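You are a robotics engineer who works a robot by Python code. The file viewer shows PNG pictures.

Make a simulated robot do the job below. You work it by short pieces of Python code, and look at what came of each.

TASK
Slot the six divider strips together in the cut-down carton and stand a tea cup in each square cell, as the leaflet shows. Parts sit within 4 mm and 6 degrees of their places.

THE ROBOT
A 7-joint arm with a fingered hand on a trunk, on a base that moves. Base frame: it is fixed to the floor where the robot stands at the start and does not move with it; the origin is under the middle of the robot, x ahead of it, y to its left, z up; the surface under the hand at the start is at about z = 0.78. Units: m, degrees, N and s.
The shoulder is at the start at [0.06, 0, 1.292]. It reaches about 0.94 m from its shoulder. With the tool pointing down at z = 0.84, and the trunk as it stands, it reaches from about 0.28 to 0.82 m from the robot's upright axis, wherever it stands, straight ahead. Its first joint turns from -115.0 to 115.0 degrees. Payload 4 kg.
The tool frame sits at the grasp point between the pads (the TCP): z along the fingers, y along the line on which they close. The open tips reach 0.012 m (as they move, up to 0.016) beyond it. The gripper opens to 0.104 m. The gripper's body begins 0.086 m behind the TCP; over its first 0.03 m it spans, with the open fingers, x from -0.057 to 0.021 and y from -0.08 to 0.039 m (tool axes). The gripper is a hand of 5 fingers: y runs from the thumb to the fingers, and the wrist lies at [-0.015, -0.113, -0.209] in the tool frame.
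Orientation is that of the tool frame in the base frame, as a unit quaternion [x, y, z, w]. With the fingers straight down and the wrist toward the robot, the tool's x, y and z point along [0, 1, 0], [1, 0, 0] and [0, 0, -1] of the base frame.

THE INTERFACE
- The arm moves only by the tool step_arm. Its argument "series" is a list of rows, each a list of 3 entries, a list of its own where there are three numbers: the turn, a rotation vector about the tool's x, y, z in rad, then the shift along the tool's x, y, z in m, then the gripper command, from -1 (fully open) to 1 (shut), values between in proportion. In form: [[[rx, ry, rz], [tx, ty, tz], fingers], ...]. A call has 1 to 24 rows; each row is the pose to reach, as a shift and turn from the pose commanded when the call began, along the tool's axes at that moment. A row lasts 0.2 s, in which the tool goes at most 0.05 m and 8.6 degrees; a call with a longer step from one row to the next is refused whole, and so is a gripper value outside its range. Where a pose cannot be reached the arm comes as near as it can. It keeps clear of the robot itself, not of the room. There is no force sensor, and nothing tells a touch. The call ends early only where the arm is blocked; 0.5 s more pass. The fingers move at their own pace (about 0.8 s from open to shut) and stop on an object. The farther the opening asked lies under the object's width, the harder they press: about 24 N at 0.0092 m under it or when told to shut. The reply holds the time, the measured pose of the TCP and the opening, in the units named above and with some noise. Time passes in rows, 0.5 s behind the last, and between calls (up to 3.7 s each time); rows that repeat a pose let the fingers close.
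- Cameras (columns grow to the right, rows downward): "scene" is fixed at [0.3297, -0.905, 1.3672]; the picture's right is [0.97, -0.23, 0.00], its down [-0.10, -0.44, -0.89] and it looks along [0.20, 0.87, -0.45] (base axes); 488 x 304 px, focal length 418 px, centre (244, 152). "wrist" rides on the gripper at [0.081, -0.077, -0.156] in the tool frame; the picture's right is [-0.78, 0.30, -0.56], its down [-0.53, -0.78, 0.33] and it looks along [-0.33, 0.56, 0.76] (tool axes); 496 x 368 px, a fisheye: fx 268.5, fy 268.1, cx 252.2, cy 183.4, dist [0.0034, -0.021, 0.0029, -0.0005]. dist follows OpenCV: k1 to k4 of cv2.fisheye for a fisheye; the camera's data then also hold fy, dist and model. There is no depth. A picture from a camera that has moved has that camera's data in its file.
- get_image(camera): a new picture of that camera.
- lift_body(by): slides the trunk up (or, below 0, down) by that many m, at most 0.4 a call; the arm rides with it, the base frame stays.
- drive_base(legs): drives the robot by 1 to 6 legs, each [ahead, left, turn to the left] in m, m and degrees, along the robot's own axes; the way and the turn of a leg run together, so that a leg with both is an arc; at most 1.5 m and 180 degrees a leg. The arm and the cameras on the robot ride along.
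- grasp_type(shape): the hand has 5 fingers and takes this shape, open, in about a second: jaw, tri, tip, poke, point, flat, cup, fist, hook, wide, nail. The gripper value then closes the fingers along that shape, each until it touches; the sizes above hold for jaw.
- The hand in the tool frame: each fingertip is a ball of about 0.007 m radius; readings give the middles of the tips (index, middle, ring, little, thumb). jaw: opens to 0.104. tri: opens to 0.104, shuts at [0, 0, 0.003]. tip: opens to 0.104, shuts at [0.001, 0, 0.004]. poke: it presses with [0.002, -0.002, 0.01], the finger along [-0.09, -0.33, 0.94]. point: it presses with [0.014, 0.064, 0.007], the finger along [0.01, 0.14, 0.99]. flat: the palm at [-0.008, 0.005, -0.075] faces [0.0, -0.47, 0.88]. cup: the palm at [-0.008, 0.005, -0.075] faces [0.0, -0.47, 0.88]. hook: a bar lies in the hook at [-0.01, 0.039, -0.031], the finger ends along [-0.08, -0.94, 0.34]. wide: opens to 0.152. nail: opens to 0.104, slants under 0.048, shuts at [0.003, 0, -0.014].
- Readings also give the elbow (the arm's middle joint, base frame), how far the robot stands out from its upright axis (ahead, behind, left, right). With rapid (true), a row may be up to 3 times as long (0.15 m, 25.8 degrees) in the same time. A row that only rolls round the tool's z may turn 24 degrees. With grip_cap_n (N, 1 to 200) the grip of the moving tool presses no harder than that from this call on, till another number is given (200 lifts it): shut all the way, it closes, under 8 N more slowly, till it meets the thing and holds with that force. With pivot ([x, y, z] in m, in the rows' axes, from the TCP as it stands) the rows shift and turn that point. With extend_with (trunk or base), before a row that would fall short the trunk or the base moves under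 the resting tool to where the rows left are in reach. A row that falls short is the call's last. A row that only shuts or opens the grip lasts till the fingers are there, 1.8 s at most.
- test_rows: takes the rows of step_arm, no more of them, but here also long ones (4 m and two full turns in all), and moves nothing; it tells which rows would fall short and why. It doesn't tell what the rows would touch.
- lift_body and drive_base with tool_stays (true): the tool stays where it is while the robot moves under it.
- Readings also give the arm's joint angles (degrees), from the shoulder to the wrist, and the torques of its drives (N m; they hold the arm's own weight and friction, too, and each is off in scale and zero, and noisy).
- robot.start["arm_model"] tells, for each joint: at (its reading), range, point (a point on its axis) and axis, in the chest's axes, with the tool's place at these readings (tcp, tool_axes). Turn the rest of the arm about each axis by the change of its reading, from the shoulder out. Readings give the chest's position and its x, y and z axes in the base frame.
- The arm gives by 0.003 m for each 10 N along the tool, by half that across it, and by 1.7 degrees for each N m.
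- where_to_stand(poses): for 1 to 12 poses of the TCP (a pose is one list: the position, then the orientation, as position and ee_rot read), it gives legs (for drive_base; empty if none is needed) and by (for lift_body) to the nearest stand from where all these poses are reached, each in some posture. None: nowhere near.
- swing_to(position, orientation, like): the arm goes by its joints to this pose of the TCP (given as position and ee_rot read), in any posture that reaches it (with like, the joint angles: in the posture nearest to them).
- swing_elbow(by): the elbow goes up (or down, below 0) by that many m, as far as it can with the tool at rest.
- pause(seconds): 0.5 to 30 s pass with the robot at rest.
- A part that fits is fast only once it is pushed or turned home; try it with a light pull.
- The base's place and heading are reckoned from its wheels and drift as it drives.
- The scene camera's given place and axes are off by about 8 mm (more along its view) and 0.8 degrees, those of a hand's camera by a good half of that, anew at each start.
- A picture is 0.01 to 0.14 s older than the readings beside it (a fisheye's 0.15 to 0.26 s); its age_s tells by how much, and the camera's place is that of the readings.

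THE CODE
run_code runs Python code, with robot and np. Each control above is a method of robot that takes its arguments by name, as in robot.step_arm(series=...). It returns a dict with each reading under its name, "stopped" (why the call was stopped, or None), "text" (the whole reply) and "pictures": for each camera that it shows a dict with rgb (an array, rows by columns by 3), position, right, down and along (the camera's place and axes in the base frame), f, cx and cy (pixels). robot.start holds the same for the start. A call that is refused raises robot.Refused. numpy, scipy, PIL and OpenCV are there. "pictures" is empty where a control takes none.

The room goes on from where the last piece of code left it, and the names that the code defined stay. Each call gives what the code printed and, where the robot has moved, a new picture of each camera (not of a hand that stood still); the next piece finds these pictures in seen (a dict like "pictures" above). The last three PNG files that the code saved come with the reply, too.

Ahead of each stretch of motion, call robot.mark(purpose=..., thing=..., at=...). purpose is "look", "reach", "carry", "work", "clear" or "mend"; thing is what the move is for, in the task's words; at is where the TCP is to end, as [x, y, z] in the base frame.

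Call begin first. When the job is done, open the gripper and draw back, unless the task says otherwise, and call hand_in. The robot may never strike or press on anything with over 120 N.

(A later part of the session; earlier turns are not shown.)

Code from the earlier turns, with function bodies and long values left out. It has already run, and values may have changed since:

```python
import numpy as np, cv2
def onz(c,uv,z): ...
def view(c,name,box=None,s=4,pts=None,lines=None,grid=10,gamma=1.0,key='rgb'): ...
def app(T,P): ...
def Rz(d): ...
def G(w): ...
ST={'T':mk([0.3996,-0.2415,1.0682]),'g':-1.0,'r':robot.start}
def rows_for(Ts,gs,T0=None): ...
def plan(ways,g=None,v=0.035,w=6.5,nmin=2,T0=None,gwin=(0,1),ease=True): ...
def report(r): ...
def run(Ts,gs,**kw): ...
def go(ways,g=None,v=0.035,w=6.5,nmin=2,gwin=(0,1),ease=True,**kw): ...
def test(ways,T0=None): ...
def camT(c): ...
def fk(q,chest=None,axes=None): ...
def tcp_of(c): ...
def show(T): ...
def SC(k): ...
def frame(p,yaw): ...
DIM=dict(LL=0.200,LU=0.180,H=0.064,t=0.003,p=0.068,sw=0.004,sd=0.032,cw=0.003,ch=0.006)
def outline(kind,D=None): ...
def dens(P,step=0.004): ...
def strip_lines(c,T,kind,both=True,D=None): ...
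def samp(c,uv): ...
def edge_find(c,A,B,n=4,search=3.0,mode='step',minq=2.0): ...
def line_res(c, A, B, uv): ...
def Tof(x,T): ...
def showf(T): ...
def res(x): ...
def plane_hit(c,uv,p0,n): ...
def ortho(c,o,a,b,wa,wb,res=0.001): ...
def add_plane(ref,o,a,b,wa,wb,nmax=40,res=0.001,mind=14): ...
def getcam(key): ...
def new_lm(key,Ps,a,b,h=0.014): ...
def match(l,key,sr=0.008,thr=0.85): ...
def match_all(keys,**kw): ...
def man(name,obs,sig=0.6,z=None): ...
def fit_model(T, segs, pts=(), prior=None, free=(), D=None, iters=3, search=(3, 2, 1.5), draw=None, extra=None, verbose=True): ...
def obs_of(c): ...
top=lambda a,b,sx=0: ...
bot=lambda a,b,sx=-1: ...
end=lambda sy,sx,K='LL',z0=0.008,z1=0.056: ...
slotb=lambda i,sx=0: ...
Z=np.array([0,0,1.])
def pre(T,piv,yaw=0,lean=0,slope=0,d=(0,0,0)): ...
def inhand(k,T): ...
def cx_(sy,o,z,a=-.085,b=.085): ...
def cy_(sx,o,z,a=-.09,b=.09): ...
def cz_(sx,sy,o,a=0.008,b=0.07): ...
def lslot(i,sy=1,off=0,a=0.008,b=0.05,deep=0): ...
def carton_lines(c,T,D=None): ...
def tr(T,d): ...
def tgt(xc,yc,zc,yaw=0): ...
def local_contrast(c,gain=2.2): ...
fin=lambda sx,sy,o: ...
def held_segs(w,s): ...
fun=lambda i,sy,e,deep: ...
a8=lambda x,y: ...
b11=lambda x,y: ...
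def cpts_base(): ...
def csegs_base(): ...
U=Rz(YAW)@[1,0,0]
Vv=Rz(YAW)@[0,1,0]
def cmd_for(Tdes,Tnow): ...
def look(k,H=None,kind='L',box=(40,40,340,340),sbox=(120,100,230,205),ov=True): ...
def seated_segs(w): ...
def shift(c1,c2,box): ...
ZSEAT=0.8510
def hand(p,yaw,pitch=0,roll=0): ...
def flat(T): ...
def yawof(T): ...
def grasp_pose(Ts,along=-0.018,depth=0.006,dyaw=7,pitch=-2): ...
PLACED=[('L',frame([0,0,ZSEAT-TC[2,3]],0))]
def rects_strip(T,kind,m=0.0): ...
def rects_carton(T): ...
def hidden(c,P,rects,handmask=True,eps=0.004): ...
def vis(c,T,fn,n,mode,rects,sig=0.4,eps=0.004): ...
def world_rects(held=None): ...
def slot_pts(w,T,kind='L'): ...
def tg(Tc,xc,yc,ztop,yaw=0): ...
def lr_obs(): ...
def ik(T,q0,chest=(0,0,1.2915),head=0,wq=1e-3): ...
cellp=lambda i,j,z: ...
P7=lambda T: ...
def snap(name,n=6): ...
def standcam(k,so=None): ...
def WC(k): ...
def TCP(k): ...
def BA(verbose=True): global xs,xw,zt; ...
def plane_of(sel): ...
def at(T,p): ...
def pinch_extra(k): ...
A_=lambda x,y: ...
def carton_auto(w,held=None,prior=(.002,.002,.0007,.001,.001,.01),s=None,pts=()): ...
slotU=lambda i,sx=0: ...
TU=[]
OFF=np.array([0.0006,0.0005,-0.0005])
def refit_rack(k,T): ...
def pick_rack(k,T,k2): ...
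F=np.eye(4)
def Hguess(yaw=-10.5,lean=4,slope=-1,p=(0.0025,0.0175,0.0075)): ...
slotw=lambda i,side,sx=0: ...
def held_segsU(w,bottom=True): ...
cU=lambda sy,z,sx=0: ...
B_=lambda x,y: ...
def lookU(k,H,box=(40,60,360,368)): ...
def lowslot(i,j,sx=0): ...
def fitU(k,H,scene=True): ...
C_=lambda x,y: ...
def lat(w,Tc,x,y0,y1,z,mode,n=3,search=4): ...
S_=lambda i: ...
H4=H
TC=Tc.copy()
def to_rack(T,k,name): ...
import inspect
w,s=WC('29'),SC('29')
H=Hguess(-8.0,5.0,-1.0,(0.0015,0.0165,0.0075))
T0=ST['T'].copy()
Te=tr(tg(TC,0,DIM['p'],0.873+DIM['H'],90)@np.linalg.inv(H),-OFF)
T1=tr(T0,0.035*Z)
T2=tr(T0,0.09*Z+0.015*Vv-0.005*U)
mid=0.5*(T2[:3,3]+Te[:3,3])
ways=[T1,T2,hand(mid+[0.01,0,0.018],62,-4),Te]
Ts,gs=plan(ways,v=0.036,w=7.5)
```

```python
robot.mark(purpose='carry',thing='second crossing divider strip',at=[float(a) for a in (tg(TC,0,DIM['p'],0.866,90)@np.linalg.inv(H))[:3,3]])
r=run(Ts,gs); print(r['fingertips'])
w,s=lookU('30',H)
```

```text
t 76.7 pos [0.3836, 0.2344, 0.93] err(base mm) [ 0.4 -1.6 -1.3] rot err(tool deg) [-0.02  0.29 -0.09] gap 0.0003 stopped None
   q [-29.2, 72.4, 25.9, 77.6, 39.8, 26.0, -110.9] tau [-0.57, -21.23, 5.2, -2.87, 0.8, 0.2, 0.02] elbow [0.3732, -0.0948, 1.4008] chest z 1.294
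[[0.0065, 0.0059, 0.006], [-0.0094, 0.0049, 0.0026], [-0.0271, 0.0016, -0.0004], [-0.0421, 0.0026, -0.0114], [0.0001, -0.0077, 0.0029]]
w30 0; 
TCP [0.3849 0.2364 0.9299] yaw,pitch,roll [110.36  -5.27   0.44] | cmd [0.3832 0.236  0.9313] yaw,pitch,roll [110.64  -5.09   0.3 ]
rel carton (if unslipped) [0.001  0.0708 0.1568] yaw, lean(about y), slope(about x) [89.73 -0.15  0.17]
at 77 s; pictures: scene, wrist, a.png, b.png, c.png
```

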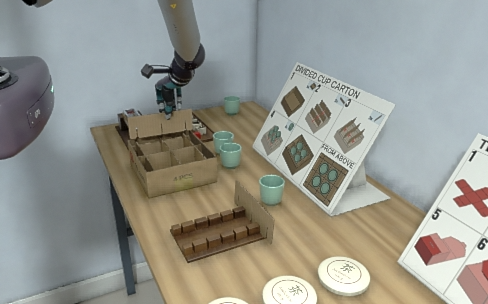

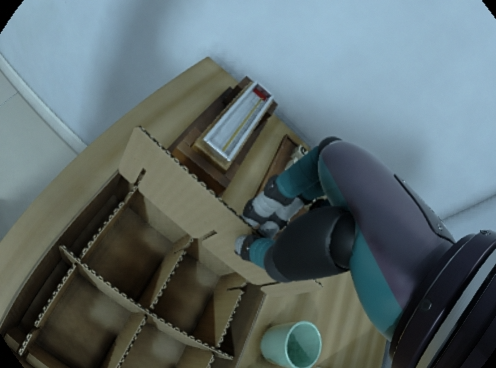

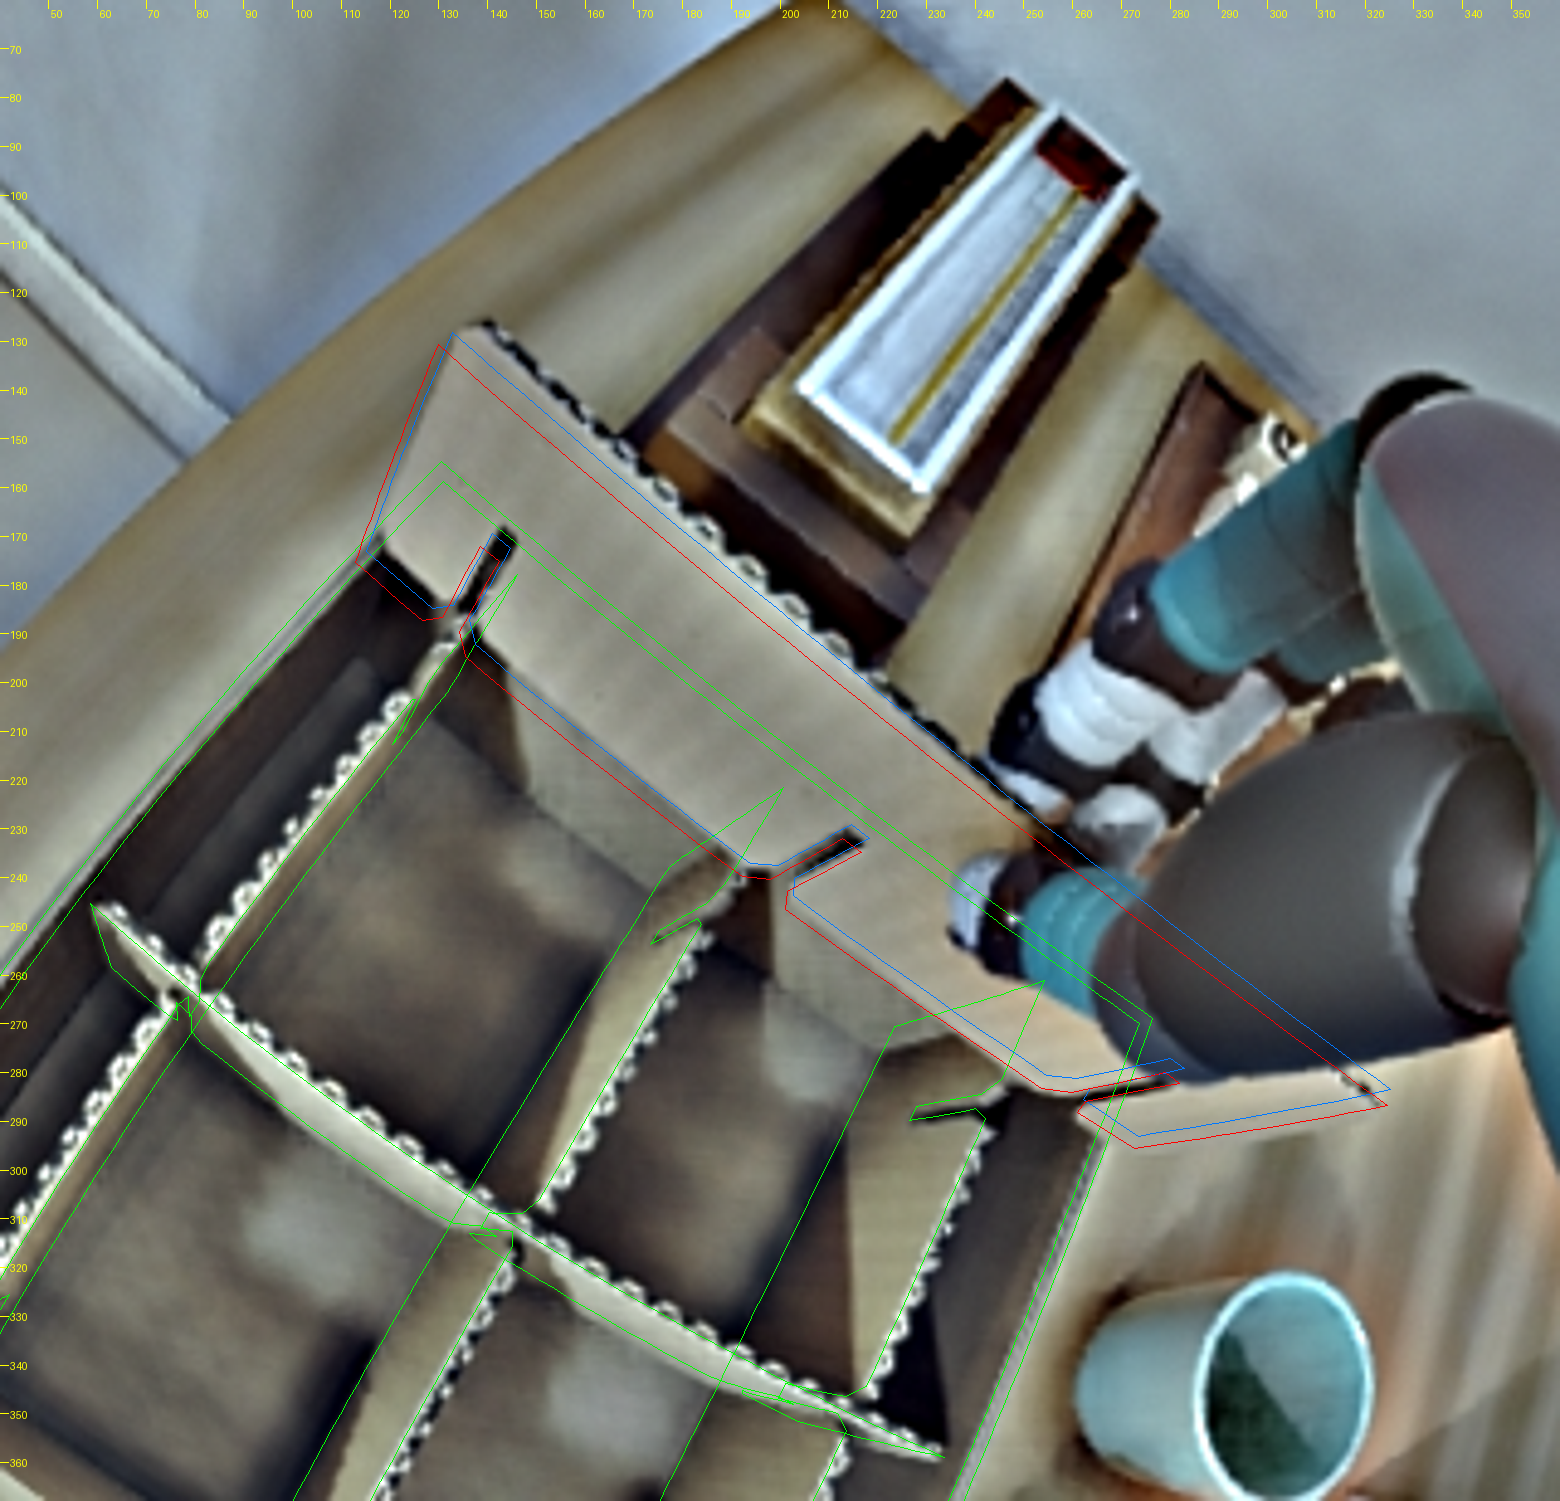

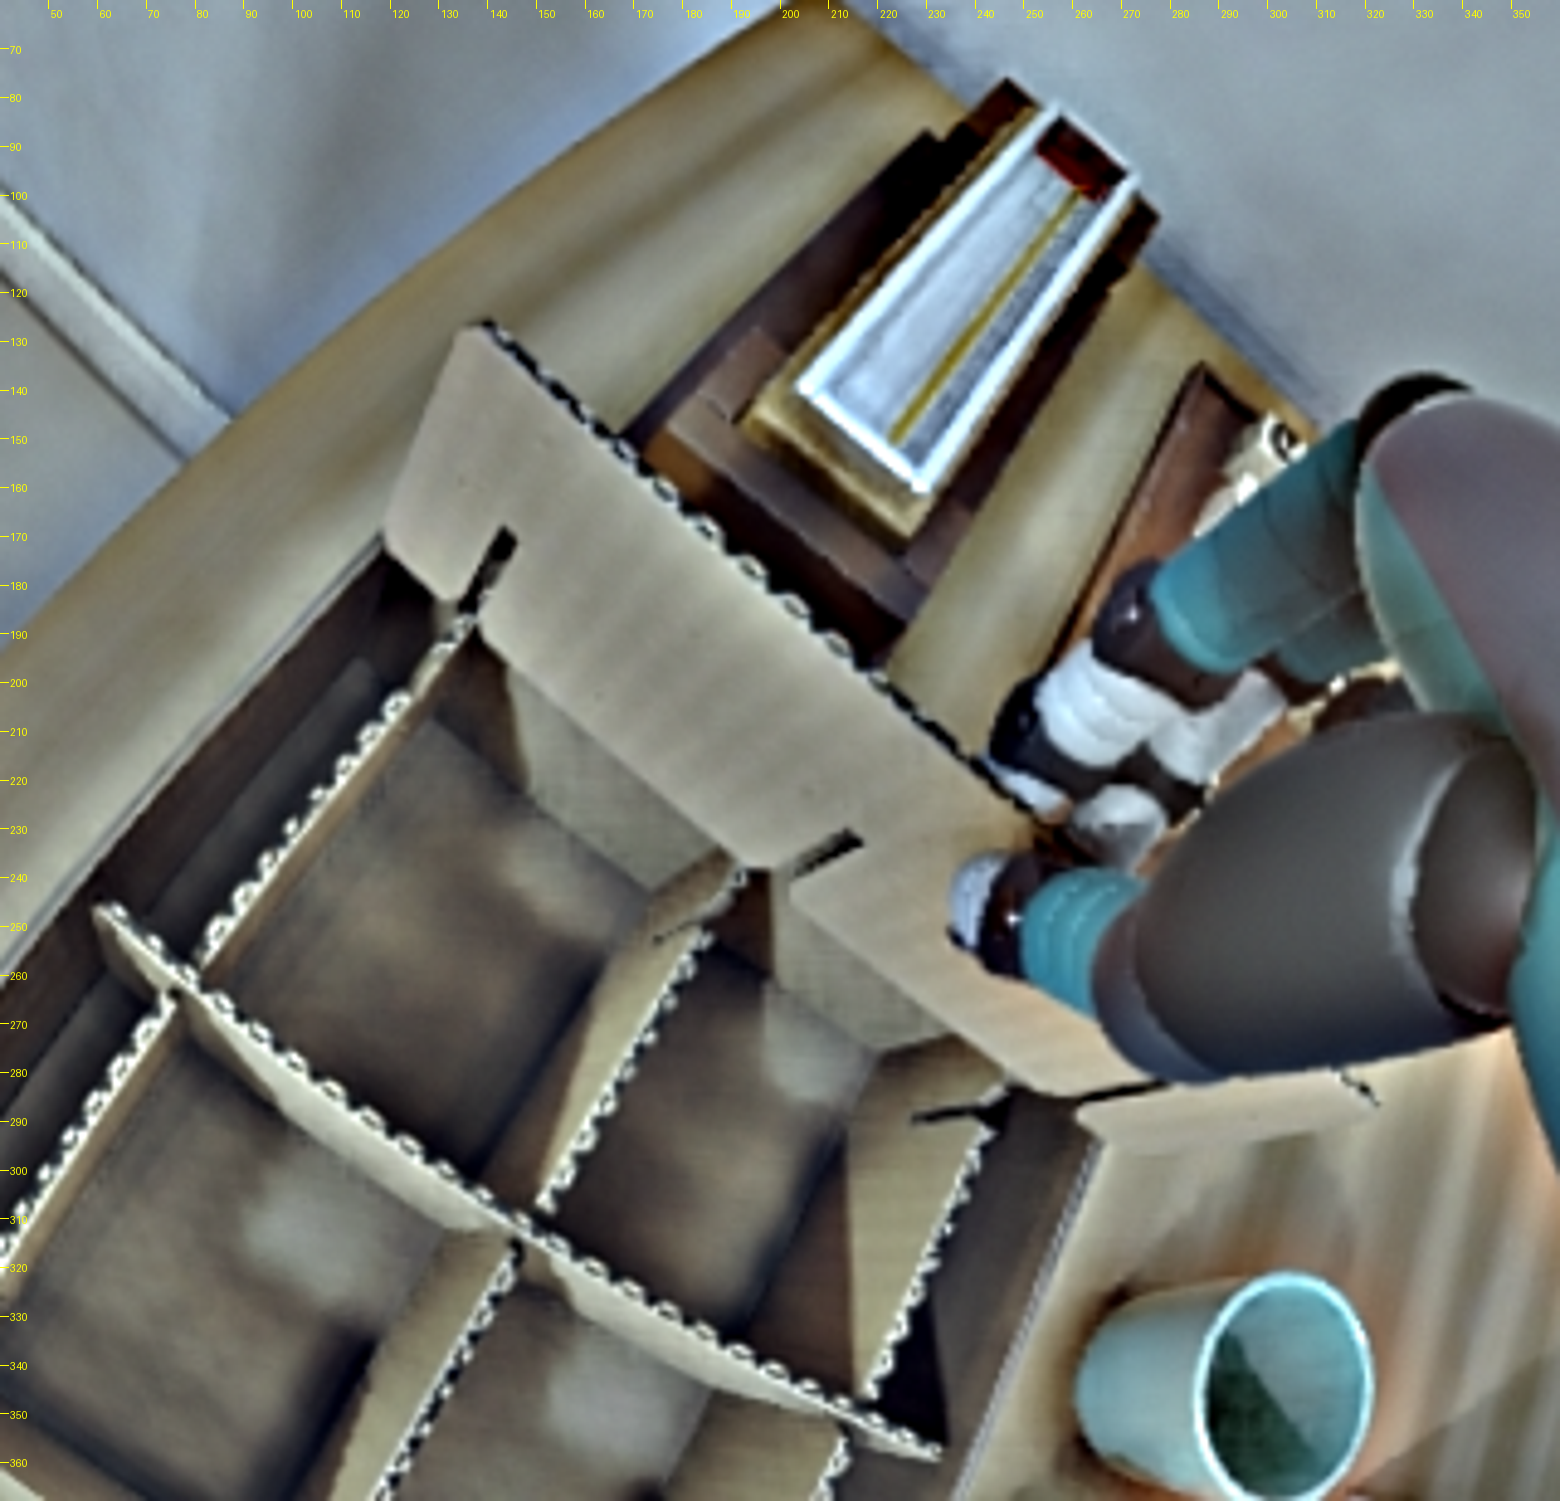

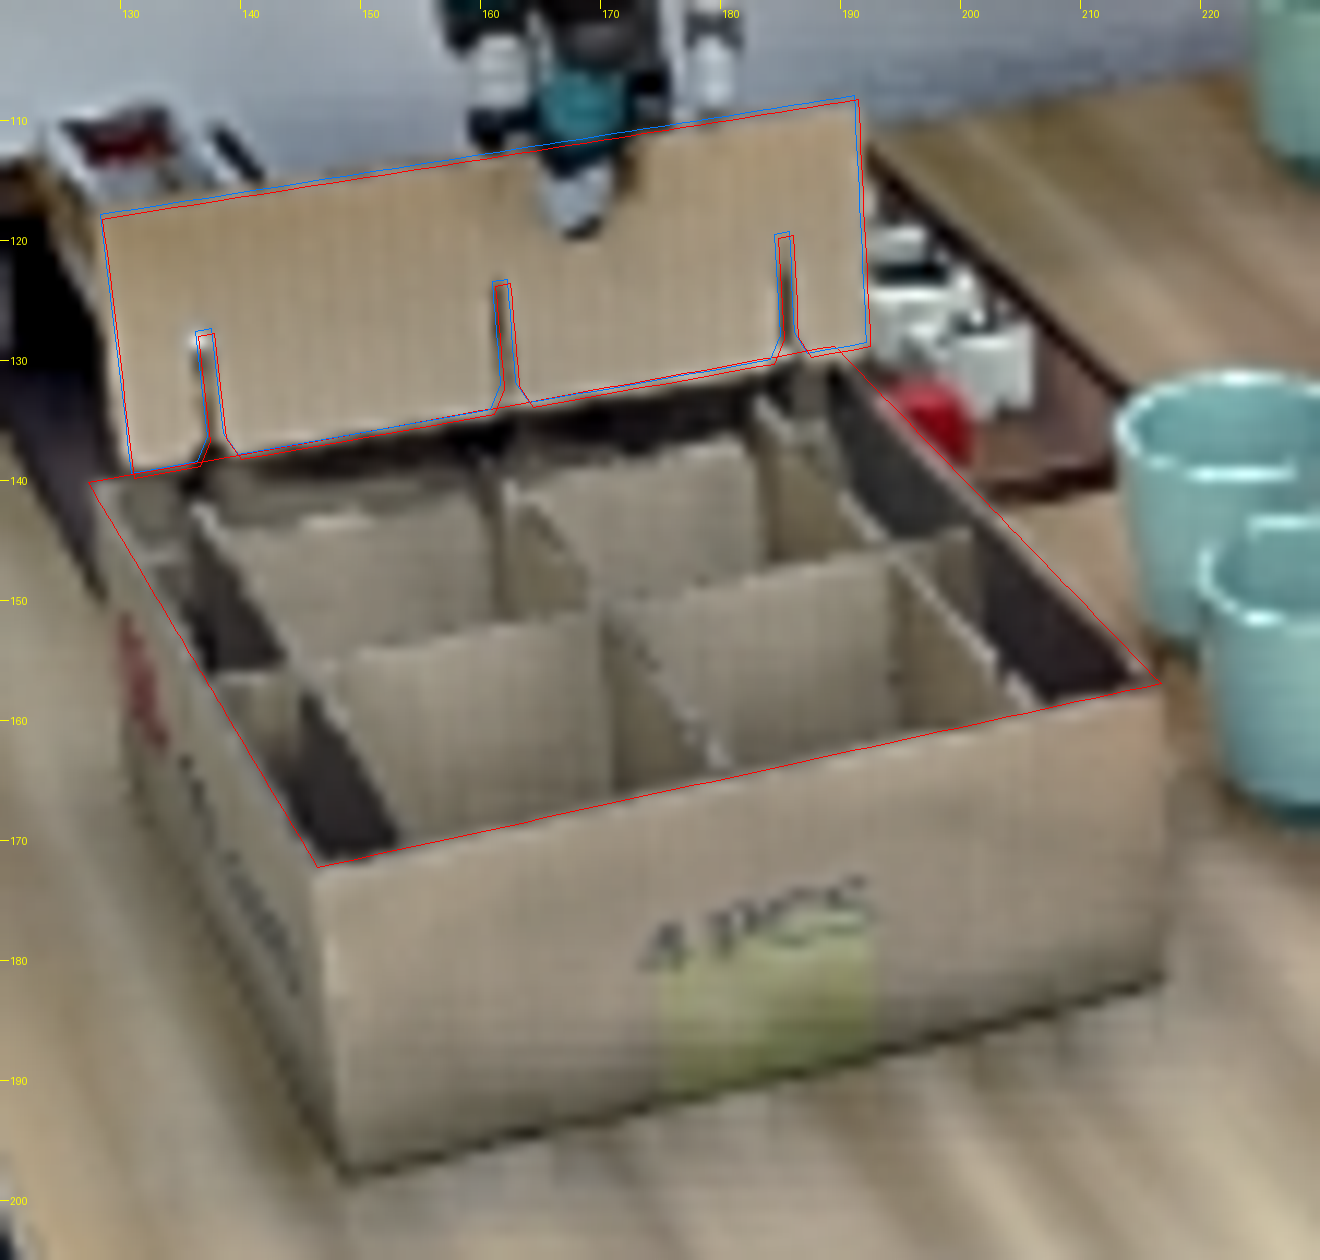

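```python
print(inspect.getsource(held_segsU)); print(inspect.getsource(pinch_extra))
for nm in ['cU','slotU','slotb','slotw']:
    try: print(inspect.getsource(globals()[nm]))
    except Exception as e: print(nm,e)
T,H5=fitU('30',Hguess(-11.0,5.0,-1.0,(0.0030,0.0165,0.0075)),scene=True)
Tc=carton_auto(w,('U',T))
print('rel',showf(np.linalg.inv(Tc)@T))
L=[(a,(0,255,0)) for a,_ in carton_lines(w,Tc)[:2]+sum([strip_lines(w,Tc@T_,kk,both=False) for kk,T_ in PLACED],[])]+strip_lines(w,T,'U')
view(local_contrast(w),'a.png',(90,110,330,330),7,lines=L)
```

```text
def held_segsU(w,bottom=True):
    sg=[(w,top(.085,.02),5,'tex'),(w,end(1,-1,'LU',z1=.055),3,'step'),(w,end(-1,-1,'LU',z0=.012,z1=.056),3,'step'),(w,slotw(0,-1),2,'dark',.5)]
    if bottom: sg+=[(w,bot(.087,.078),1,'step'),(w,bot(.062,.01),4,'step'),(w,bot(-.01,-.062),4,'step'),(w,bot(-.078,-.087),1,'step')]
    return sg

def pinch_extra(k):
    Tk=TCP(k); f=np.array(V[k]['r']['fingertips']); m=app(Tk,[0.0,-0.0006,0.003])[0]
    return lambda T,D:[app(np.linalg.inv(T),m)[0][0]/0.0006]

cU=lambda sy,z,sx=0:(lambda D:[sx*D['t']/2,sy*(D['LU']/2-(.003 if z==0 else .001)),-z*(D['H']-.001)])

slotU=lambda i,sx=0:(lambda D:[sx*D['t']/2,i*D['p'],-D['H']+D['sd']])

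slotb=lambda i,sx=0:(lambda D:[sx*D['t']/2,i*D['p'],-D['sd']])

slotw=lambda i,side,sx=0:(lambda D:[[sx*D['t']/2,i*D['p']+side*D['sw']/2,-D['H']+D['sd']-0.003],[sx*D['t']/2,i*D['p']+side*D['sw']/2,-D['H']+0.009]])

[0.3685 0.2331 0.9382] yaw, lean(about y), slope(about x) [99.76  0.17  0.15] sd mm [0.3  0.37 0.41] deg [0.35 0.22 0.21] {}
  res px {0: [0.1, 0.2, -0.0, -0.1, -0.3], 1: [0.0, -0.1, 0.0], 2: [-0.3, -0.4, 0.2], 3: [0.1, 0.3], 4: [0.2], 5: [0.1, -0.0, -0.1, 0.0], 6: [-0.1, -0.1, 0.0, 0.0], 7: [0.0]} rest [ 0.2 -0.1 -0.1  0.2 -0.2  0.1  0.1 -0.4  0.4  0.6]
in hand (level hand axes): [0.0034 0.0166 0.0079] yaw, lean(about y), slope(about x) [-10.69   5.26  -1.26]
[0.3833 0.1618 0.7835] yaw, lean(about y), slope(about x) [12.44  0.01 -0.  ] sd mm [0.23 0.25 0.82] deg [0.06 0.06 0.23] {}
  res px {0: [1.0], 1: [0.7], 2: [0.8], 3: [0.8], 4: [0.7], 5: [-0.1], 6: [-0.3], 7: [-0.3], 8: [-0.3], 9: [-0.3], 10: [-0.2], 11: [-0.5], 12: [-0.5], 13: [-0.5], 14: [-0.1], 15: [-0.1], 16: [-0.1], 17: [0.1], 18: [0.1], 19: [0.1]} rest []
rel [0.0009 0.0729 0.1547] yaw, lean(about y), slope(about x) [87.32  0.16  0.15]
at 77 s; pictures: a.png
```

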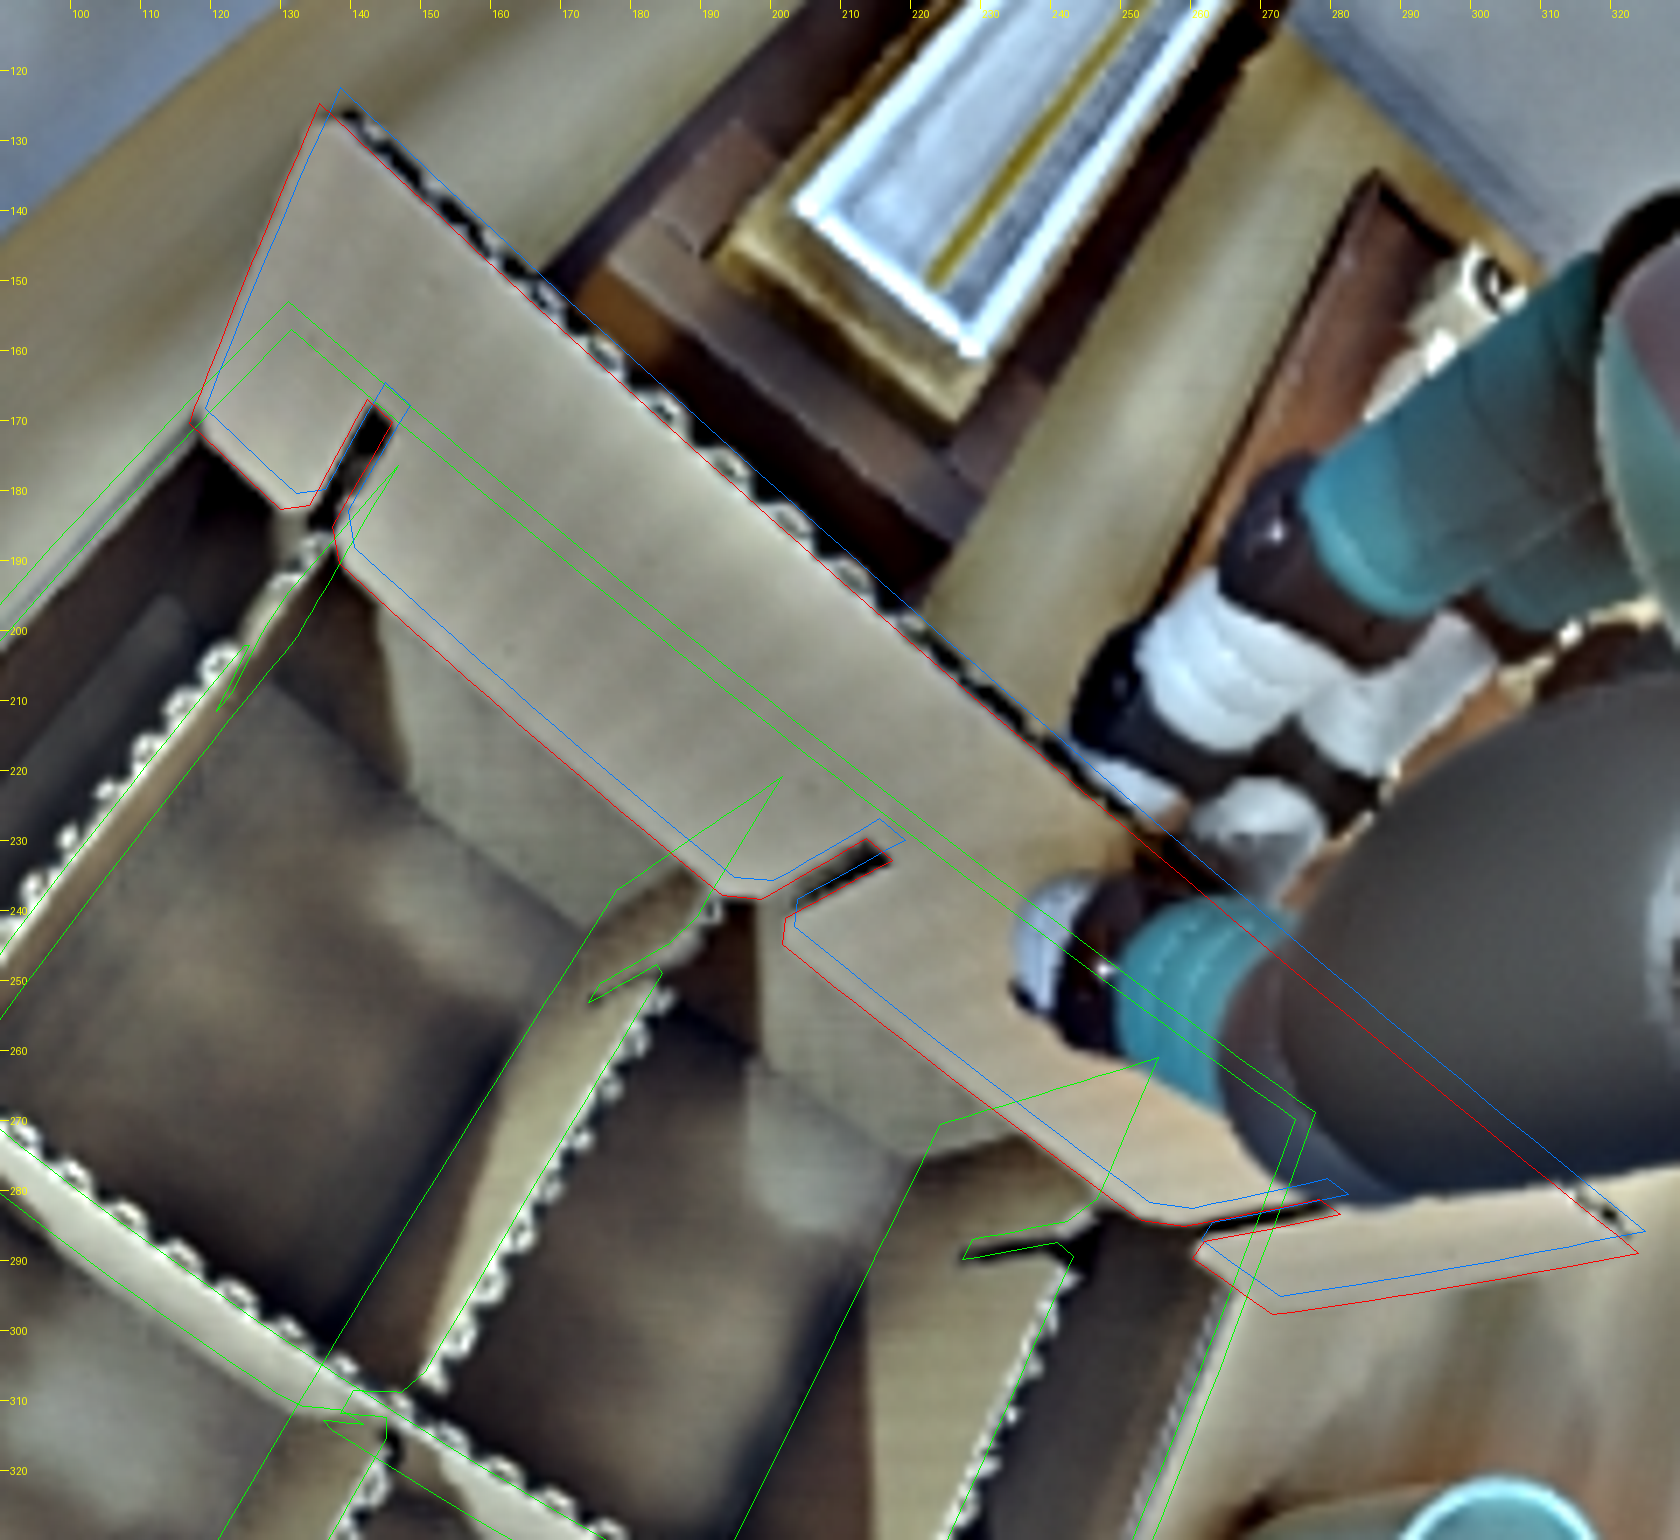

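```python
p=DIM['p']
Tc=carton_auto(w,('U',T),prior=(.002,.002,.0002,.0003,.0003,.01))
for i in(-1,0,1): print(i,'top x',lat(w,Tc,i*p,0.012,0.06,ZSEAT,'tex',n=3,search=3))
for sx in(-1,1):
    print('wall',sx,'step',lat(w,Tc,sx*0.0925,0.0,0.05,0.857,'step',n=3,search=2.0),lat(w,Tc,sx*0.0955,0.0,0.05,0.857,'step',n=3,search=2.0),'dark',lat(w,Tc,sx*0.094,0.0,0.05,0.857,'dark',n=3,search=2.5))
# slot bottoms of the L strips
Ti=np.linalg.inv(Tc)
for uv in[(173.8,253.0),(226.8,289.3)]: print(np.round(app(Ti,onz(w,uv,ZSEAT-0.033))[0]*1000,1))
for uv in[(121.5,203.5),(184.0,251.5),(242.0,291.5),(130.5,193.5),(191.5,240.5),(245.5,283.5)]: print(np.round(app(Ti,onz(w,uv,ZSEAT))[0]*1000,1))
print('rel',showf(np.linalg.inv(Tc)@T))
view(local_contrast(w),'a.png',(100,160,280,310),9)
```

```text
[0.3839 0.1622 0.7809] yaw, lean(about y), slope(about x) [12.09 -0.    0.  ] sd mm [0.3  0.23 0.25] deg [0.02 0.02 0.28] {}
  res px {0: [1.0], 1: [0.7], 2: [0.6], 3: [0.4], 4: [0.2], 5: [0.4], 6: [0.1], 7: [0.1], 8: [-1.1], 9: [-1.1], 10: [-1.1], 11: [-1.7], 12: [], 13: [], 14: [0.3], 15: [0.1], 16: [0.1], 17: [-0.0], 18: [-0.2], 19: [-0.2]} rest []
-1 top x [-72.6, -72.8, -72.8]
0 top x [0.5, 0.2, 0.3]
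1 top x [71.5, 71.2, 71.4]
wall -1 step [-93.5, -93.2, -92.8] [] dark [-92.8, -92.4, -92.0]
wall 1 step [92.1, 91.5, 90.9] [93.9] dark [93.1]
[-2.6 70.  37.1]
[68.5 70.6 37.1]
[-72.6  63.5  70.1]
[-1.4 64.7 70.1]
[69.5 64.9 70.1]
[-72.3  76.9  70.1]
[-0.7 78.4 70.1]
[69.4 74.4 70.1]
rel [-0.0003  0.0726  0.1573] yaw, lean(about y), slope(about x) [87.67  0.17  0.15]
at 77 s; pictures: a.png
```

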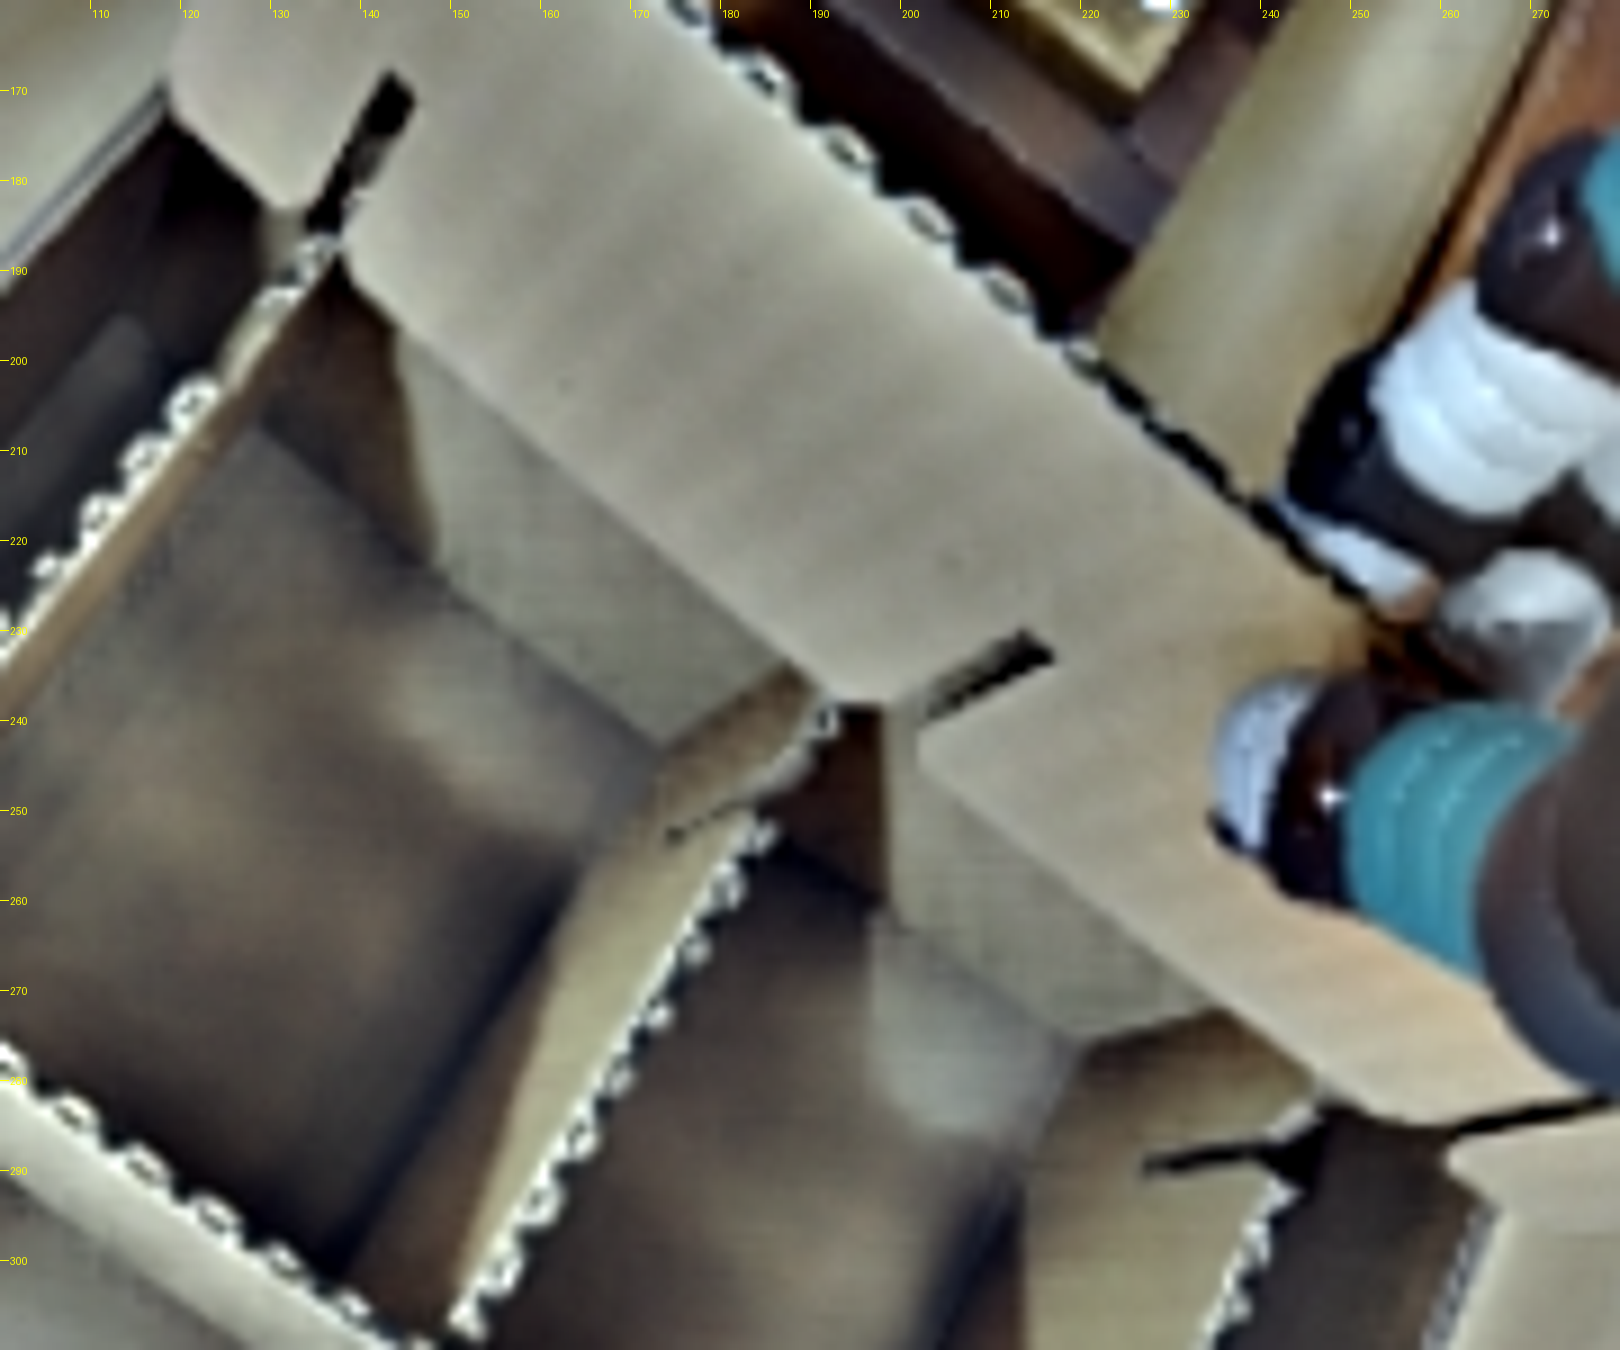

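```python
Tc5=Tc.copy()
Td=cmd_for(tg(Tc5,-0.0005,0.0705,0.860+DIM['H'],90.2),T)
r=go([Td],v=0.008,w=1.5,nmin=3)
w,s=lookU('31',H5,box=(90,110,330,330))
T,H5b=fitU('31',H5,scene=True)
Tc=carton_auto(w,('U',T),prior=(.002,.002,.0002,.0003,.0003,.01))
for i in(-1,0,1): print(i,'top x',lat(w,Tc,i*p,0.012,0.055,ZSEAT,'tex',n=3,search=3))
for sx in(-1,1):
    print('wall',sx,'step',lat(w,Tc,sx*0.0925,0.0,0.05,0.857,'step',n=3,search=2.0))
print('rel',showf(np.linalg.inv(Tc)@T))
```

```text
t 77.9 pos [0.3835, 0.2337, 0.9176] err(base mm) [ 0.2 -0.8 -1. ] rot err(tool deg) [-0.22  0.18 -0.14] gap 0.0003 stopped None
   q [-29.2, 74.5, 25.8, 75.6, 38.2, 27.9, -112.5] tau [-0.77, -20.92, 4.79, -3.14, 0.71, 0.38, 0.12] elbow [0.3731, -0.092, 1.3894] chest z 1.294
w31 0; 
TCP [0.3844 0.2336 0.9181] yaw,pitch,roll [113.21  -5.5    0.34] | cmd [0.3833 0.2345 0.9186] yaw,pitch,roll [113.18  -5.22   0.11]
rel carton (if unslipped) [-0.0003  0.0692  0.1456] yaw, lean(about y), slope(about x) [89.9  -0.08  0.1 ]
[0.3681 0.2297 0.9264] yaw, lean(about y), slope(about x) [102.34  -0.18   0.04] sd mm [0.3  0.38 0.41] deg [0.36 0.21 0.22] {}
  res px {0: [0.0, 0.0, -0.1, 0.0, -0.1], 1: [-0.1, -0.1, 0.0], 2: [-0.4, -0.2, 0.5], 3: [0.1, 0.4], 4: [0.1], 5: [0.1, 0.0, -0.1, 0.0], 6: [-0.0, -0.0, -0.0, -0.0], 7: [-0.0]} rest [ 0.1 -0.2  0.3 -0.1 -0.   0.  -0.4  0.2  0.1  0.5]
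in hand (level hand axes): [0.0036 0.0166 0.0079] yaw, lean(about y), slope(about x) [-10.94   5.16  -1.33]
[0.3835 0.1623 0.7809] yaw, lean(about y), slope(about x) [12.43 -0.    0.  ] sd mm [0.27 0.24 0.27] deg [0.02 0.02 0.25] {}
  res px {0: [], 1: [], 2: [1.1], 3: [1.0], 4: [0.8], 5: [0.6], 6: [0.3], 7: [0.1], 8: [-0.2], 9: [-0.4], 10: [-0.8], 11: [-1.2], 12: [-1.3], 13: [], 14: [0.4], 15: [0.2], 16: [0.2], 17: [-0.0], 18: [-0.3], 19: [-0.4]} rest []
-1 top x [-72.1, -72.2, -72.4]
0 top x [0.8, 0.8, 0.7]
1 top x [71.7, 71.5, 71.4]
wall -1 step [-93.1, -92.8, -92.5]
wall 1 step [92.4, 91.7, 91.4]
rel [-0.0006  0.0691  0.1454] yaw, lean(about y), slope(about x) [89.92 -0.18  0.04]
at 78 s; pictures: scene, wrist, a.png, b.png, c.png
```

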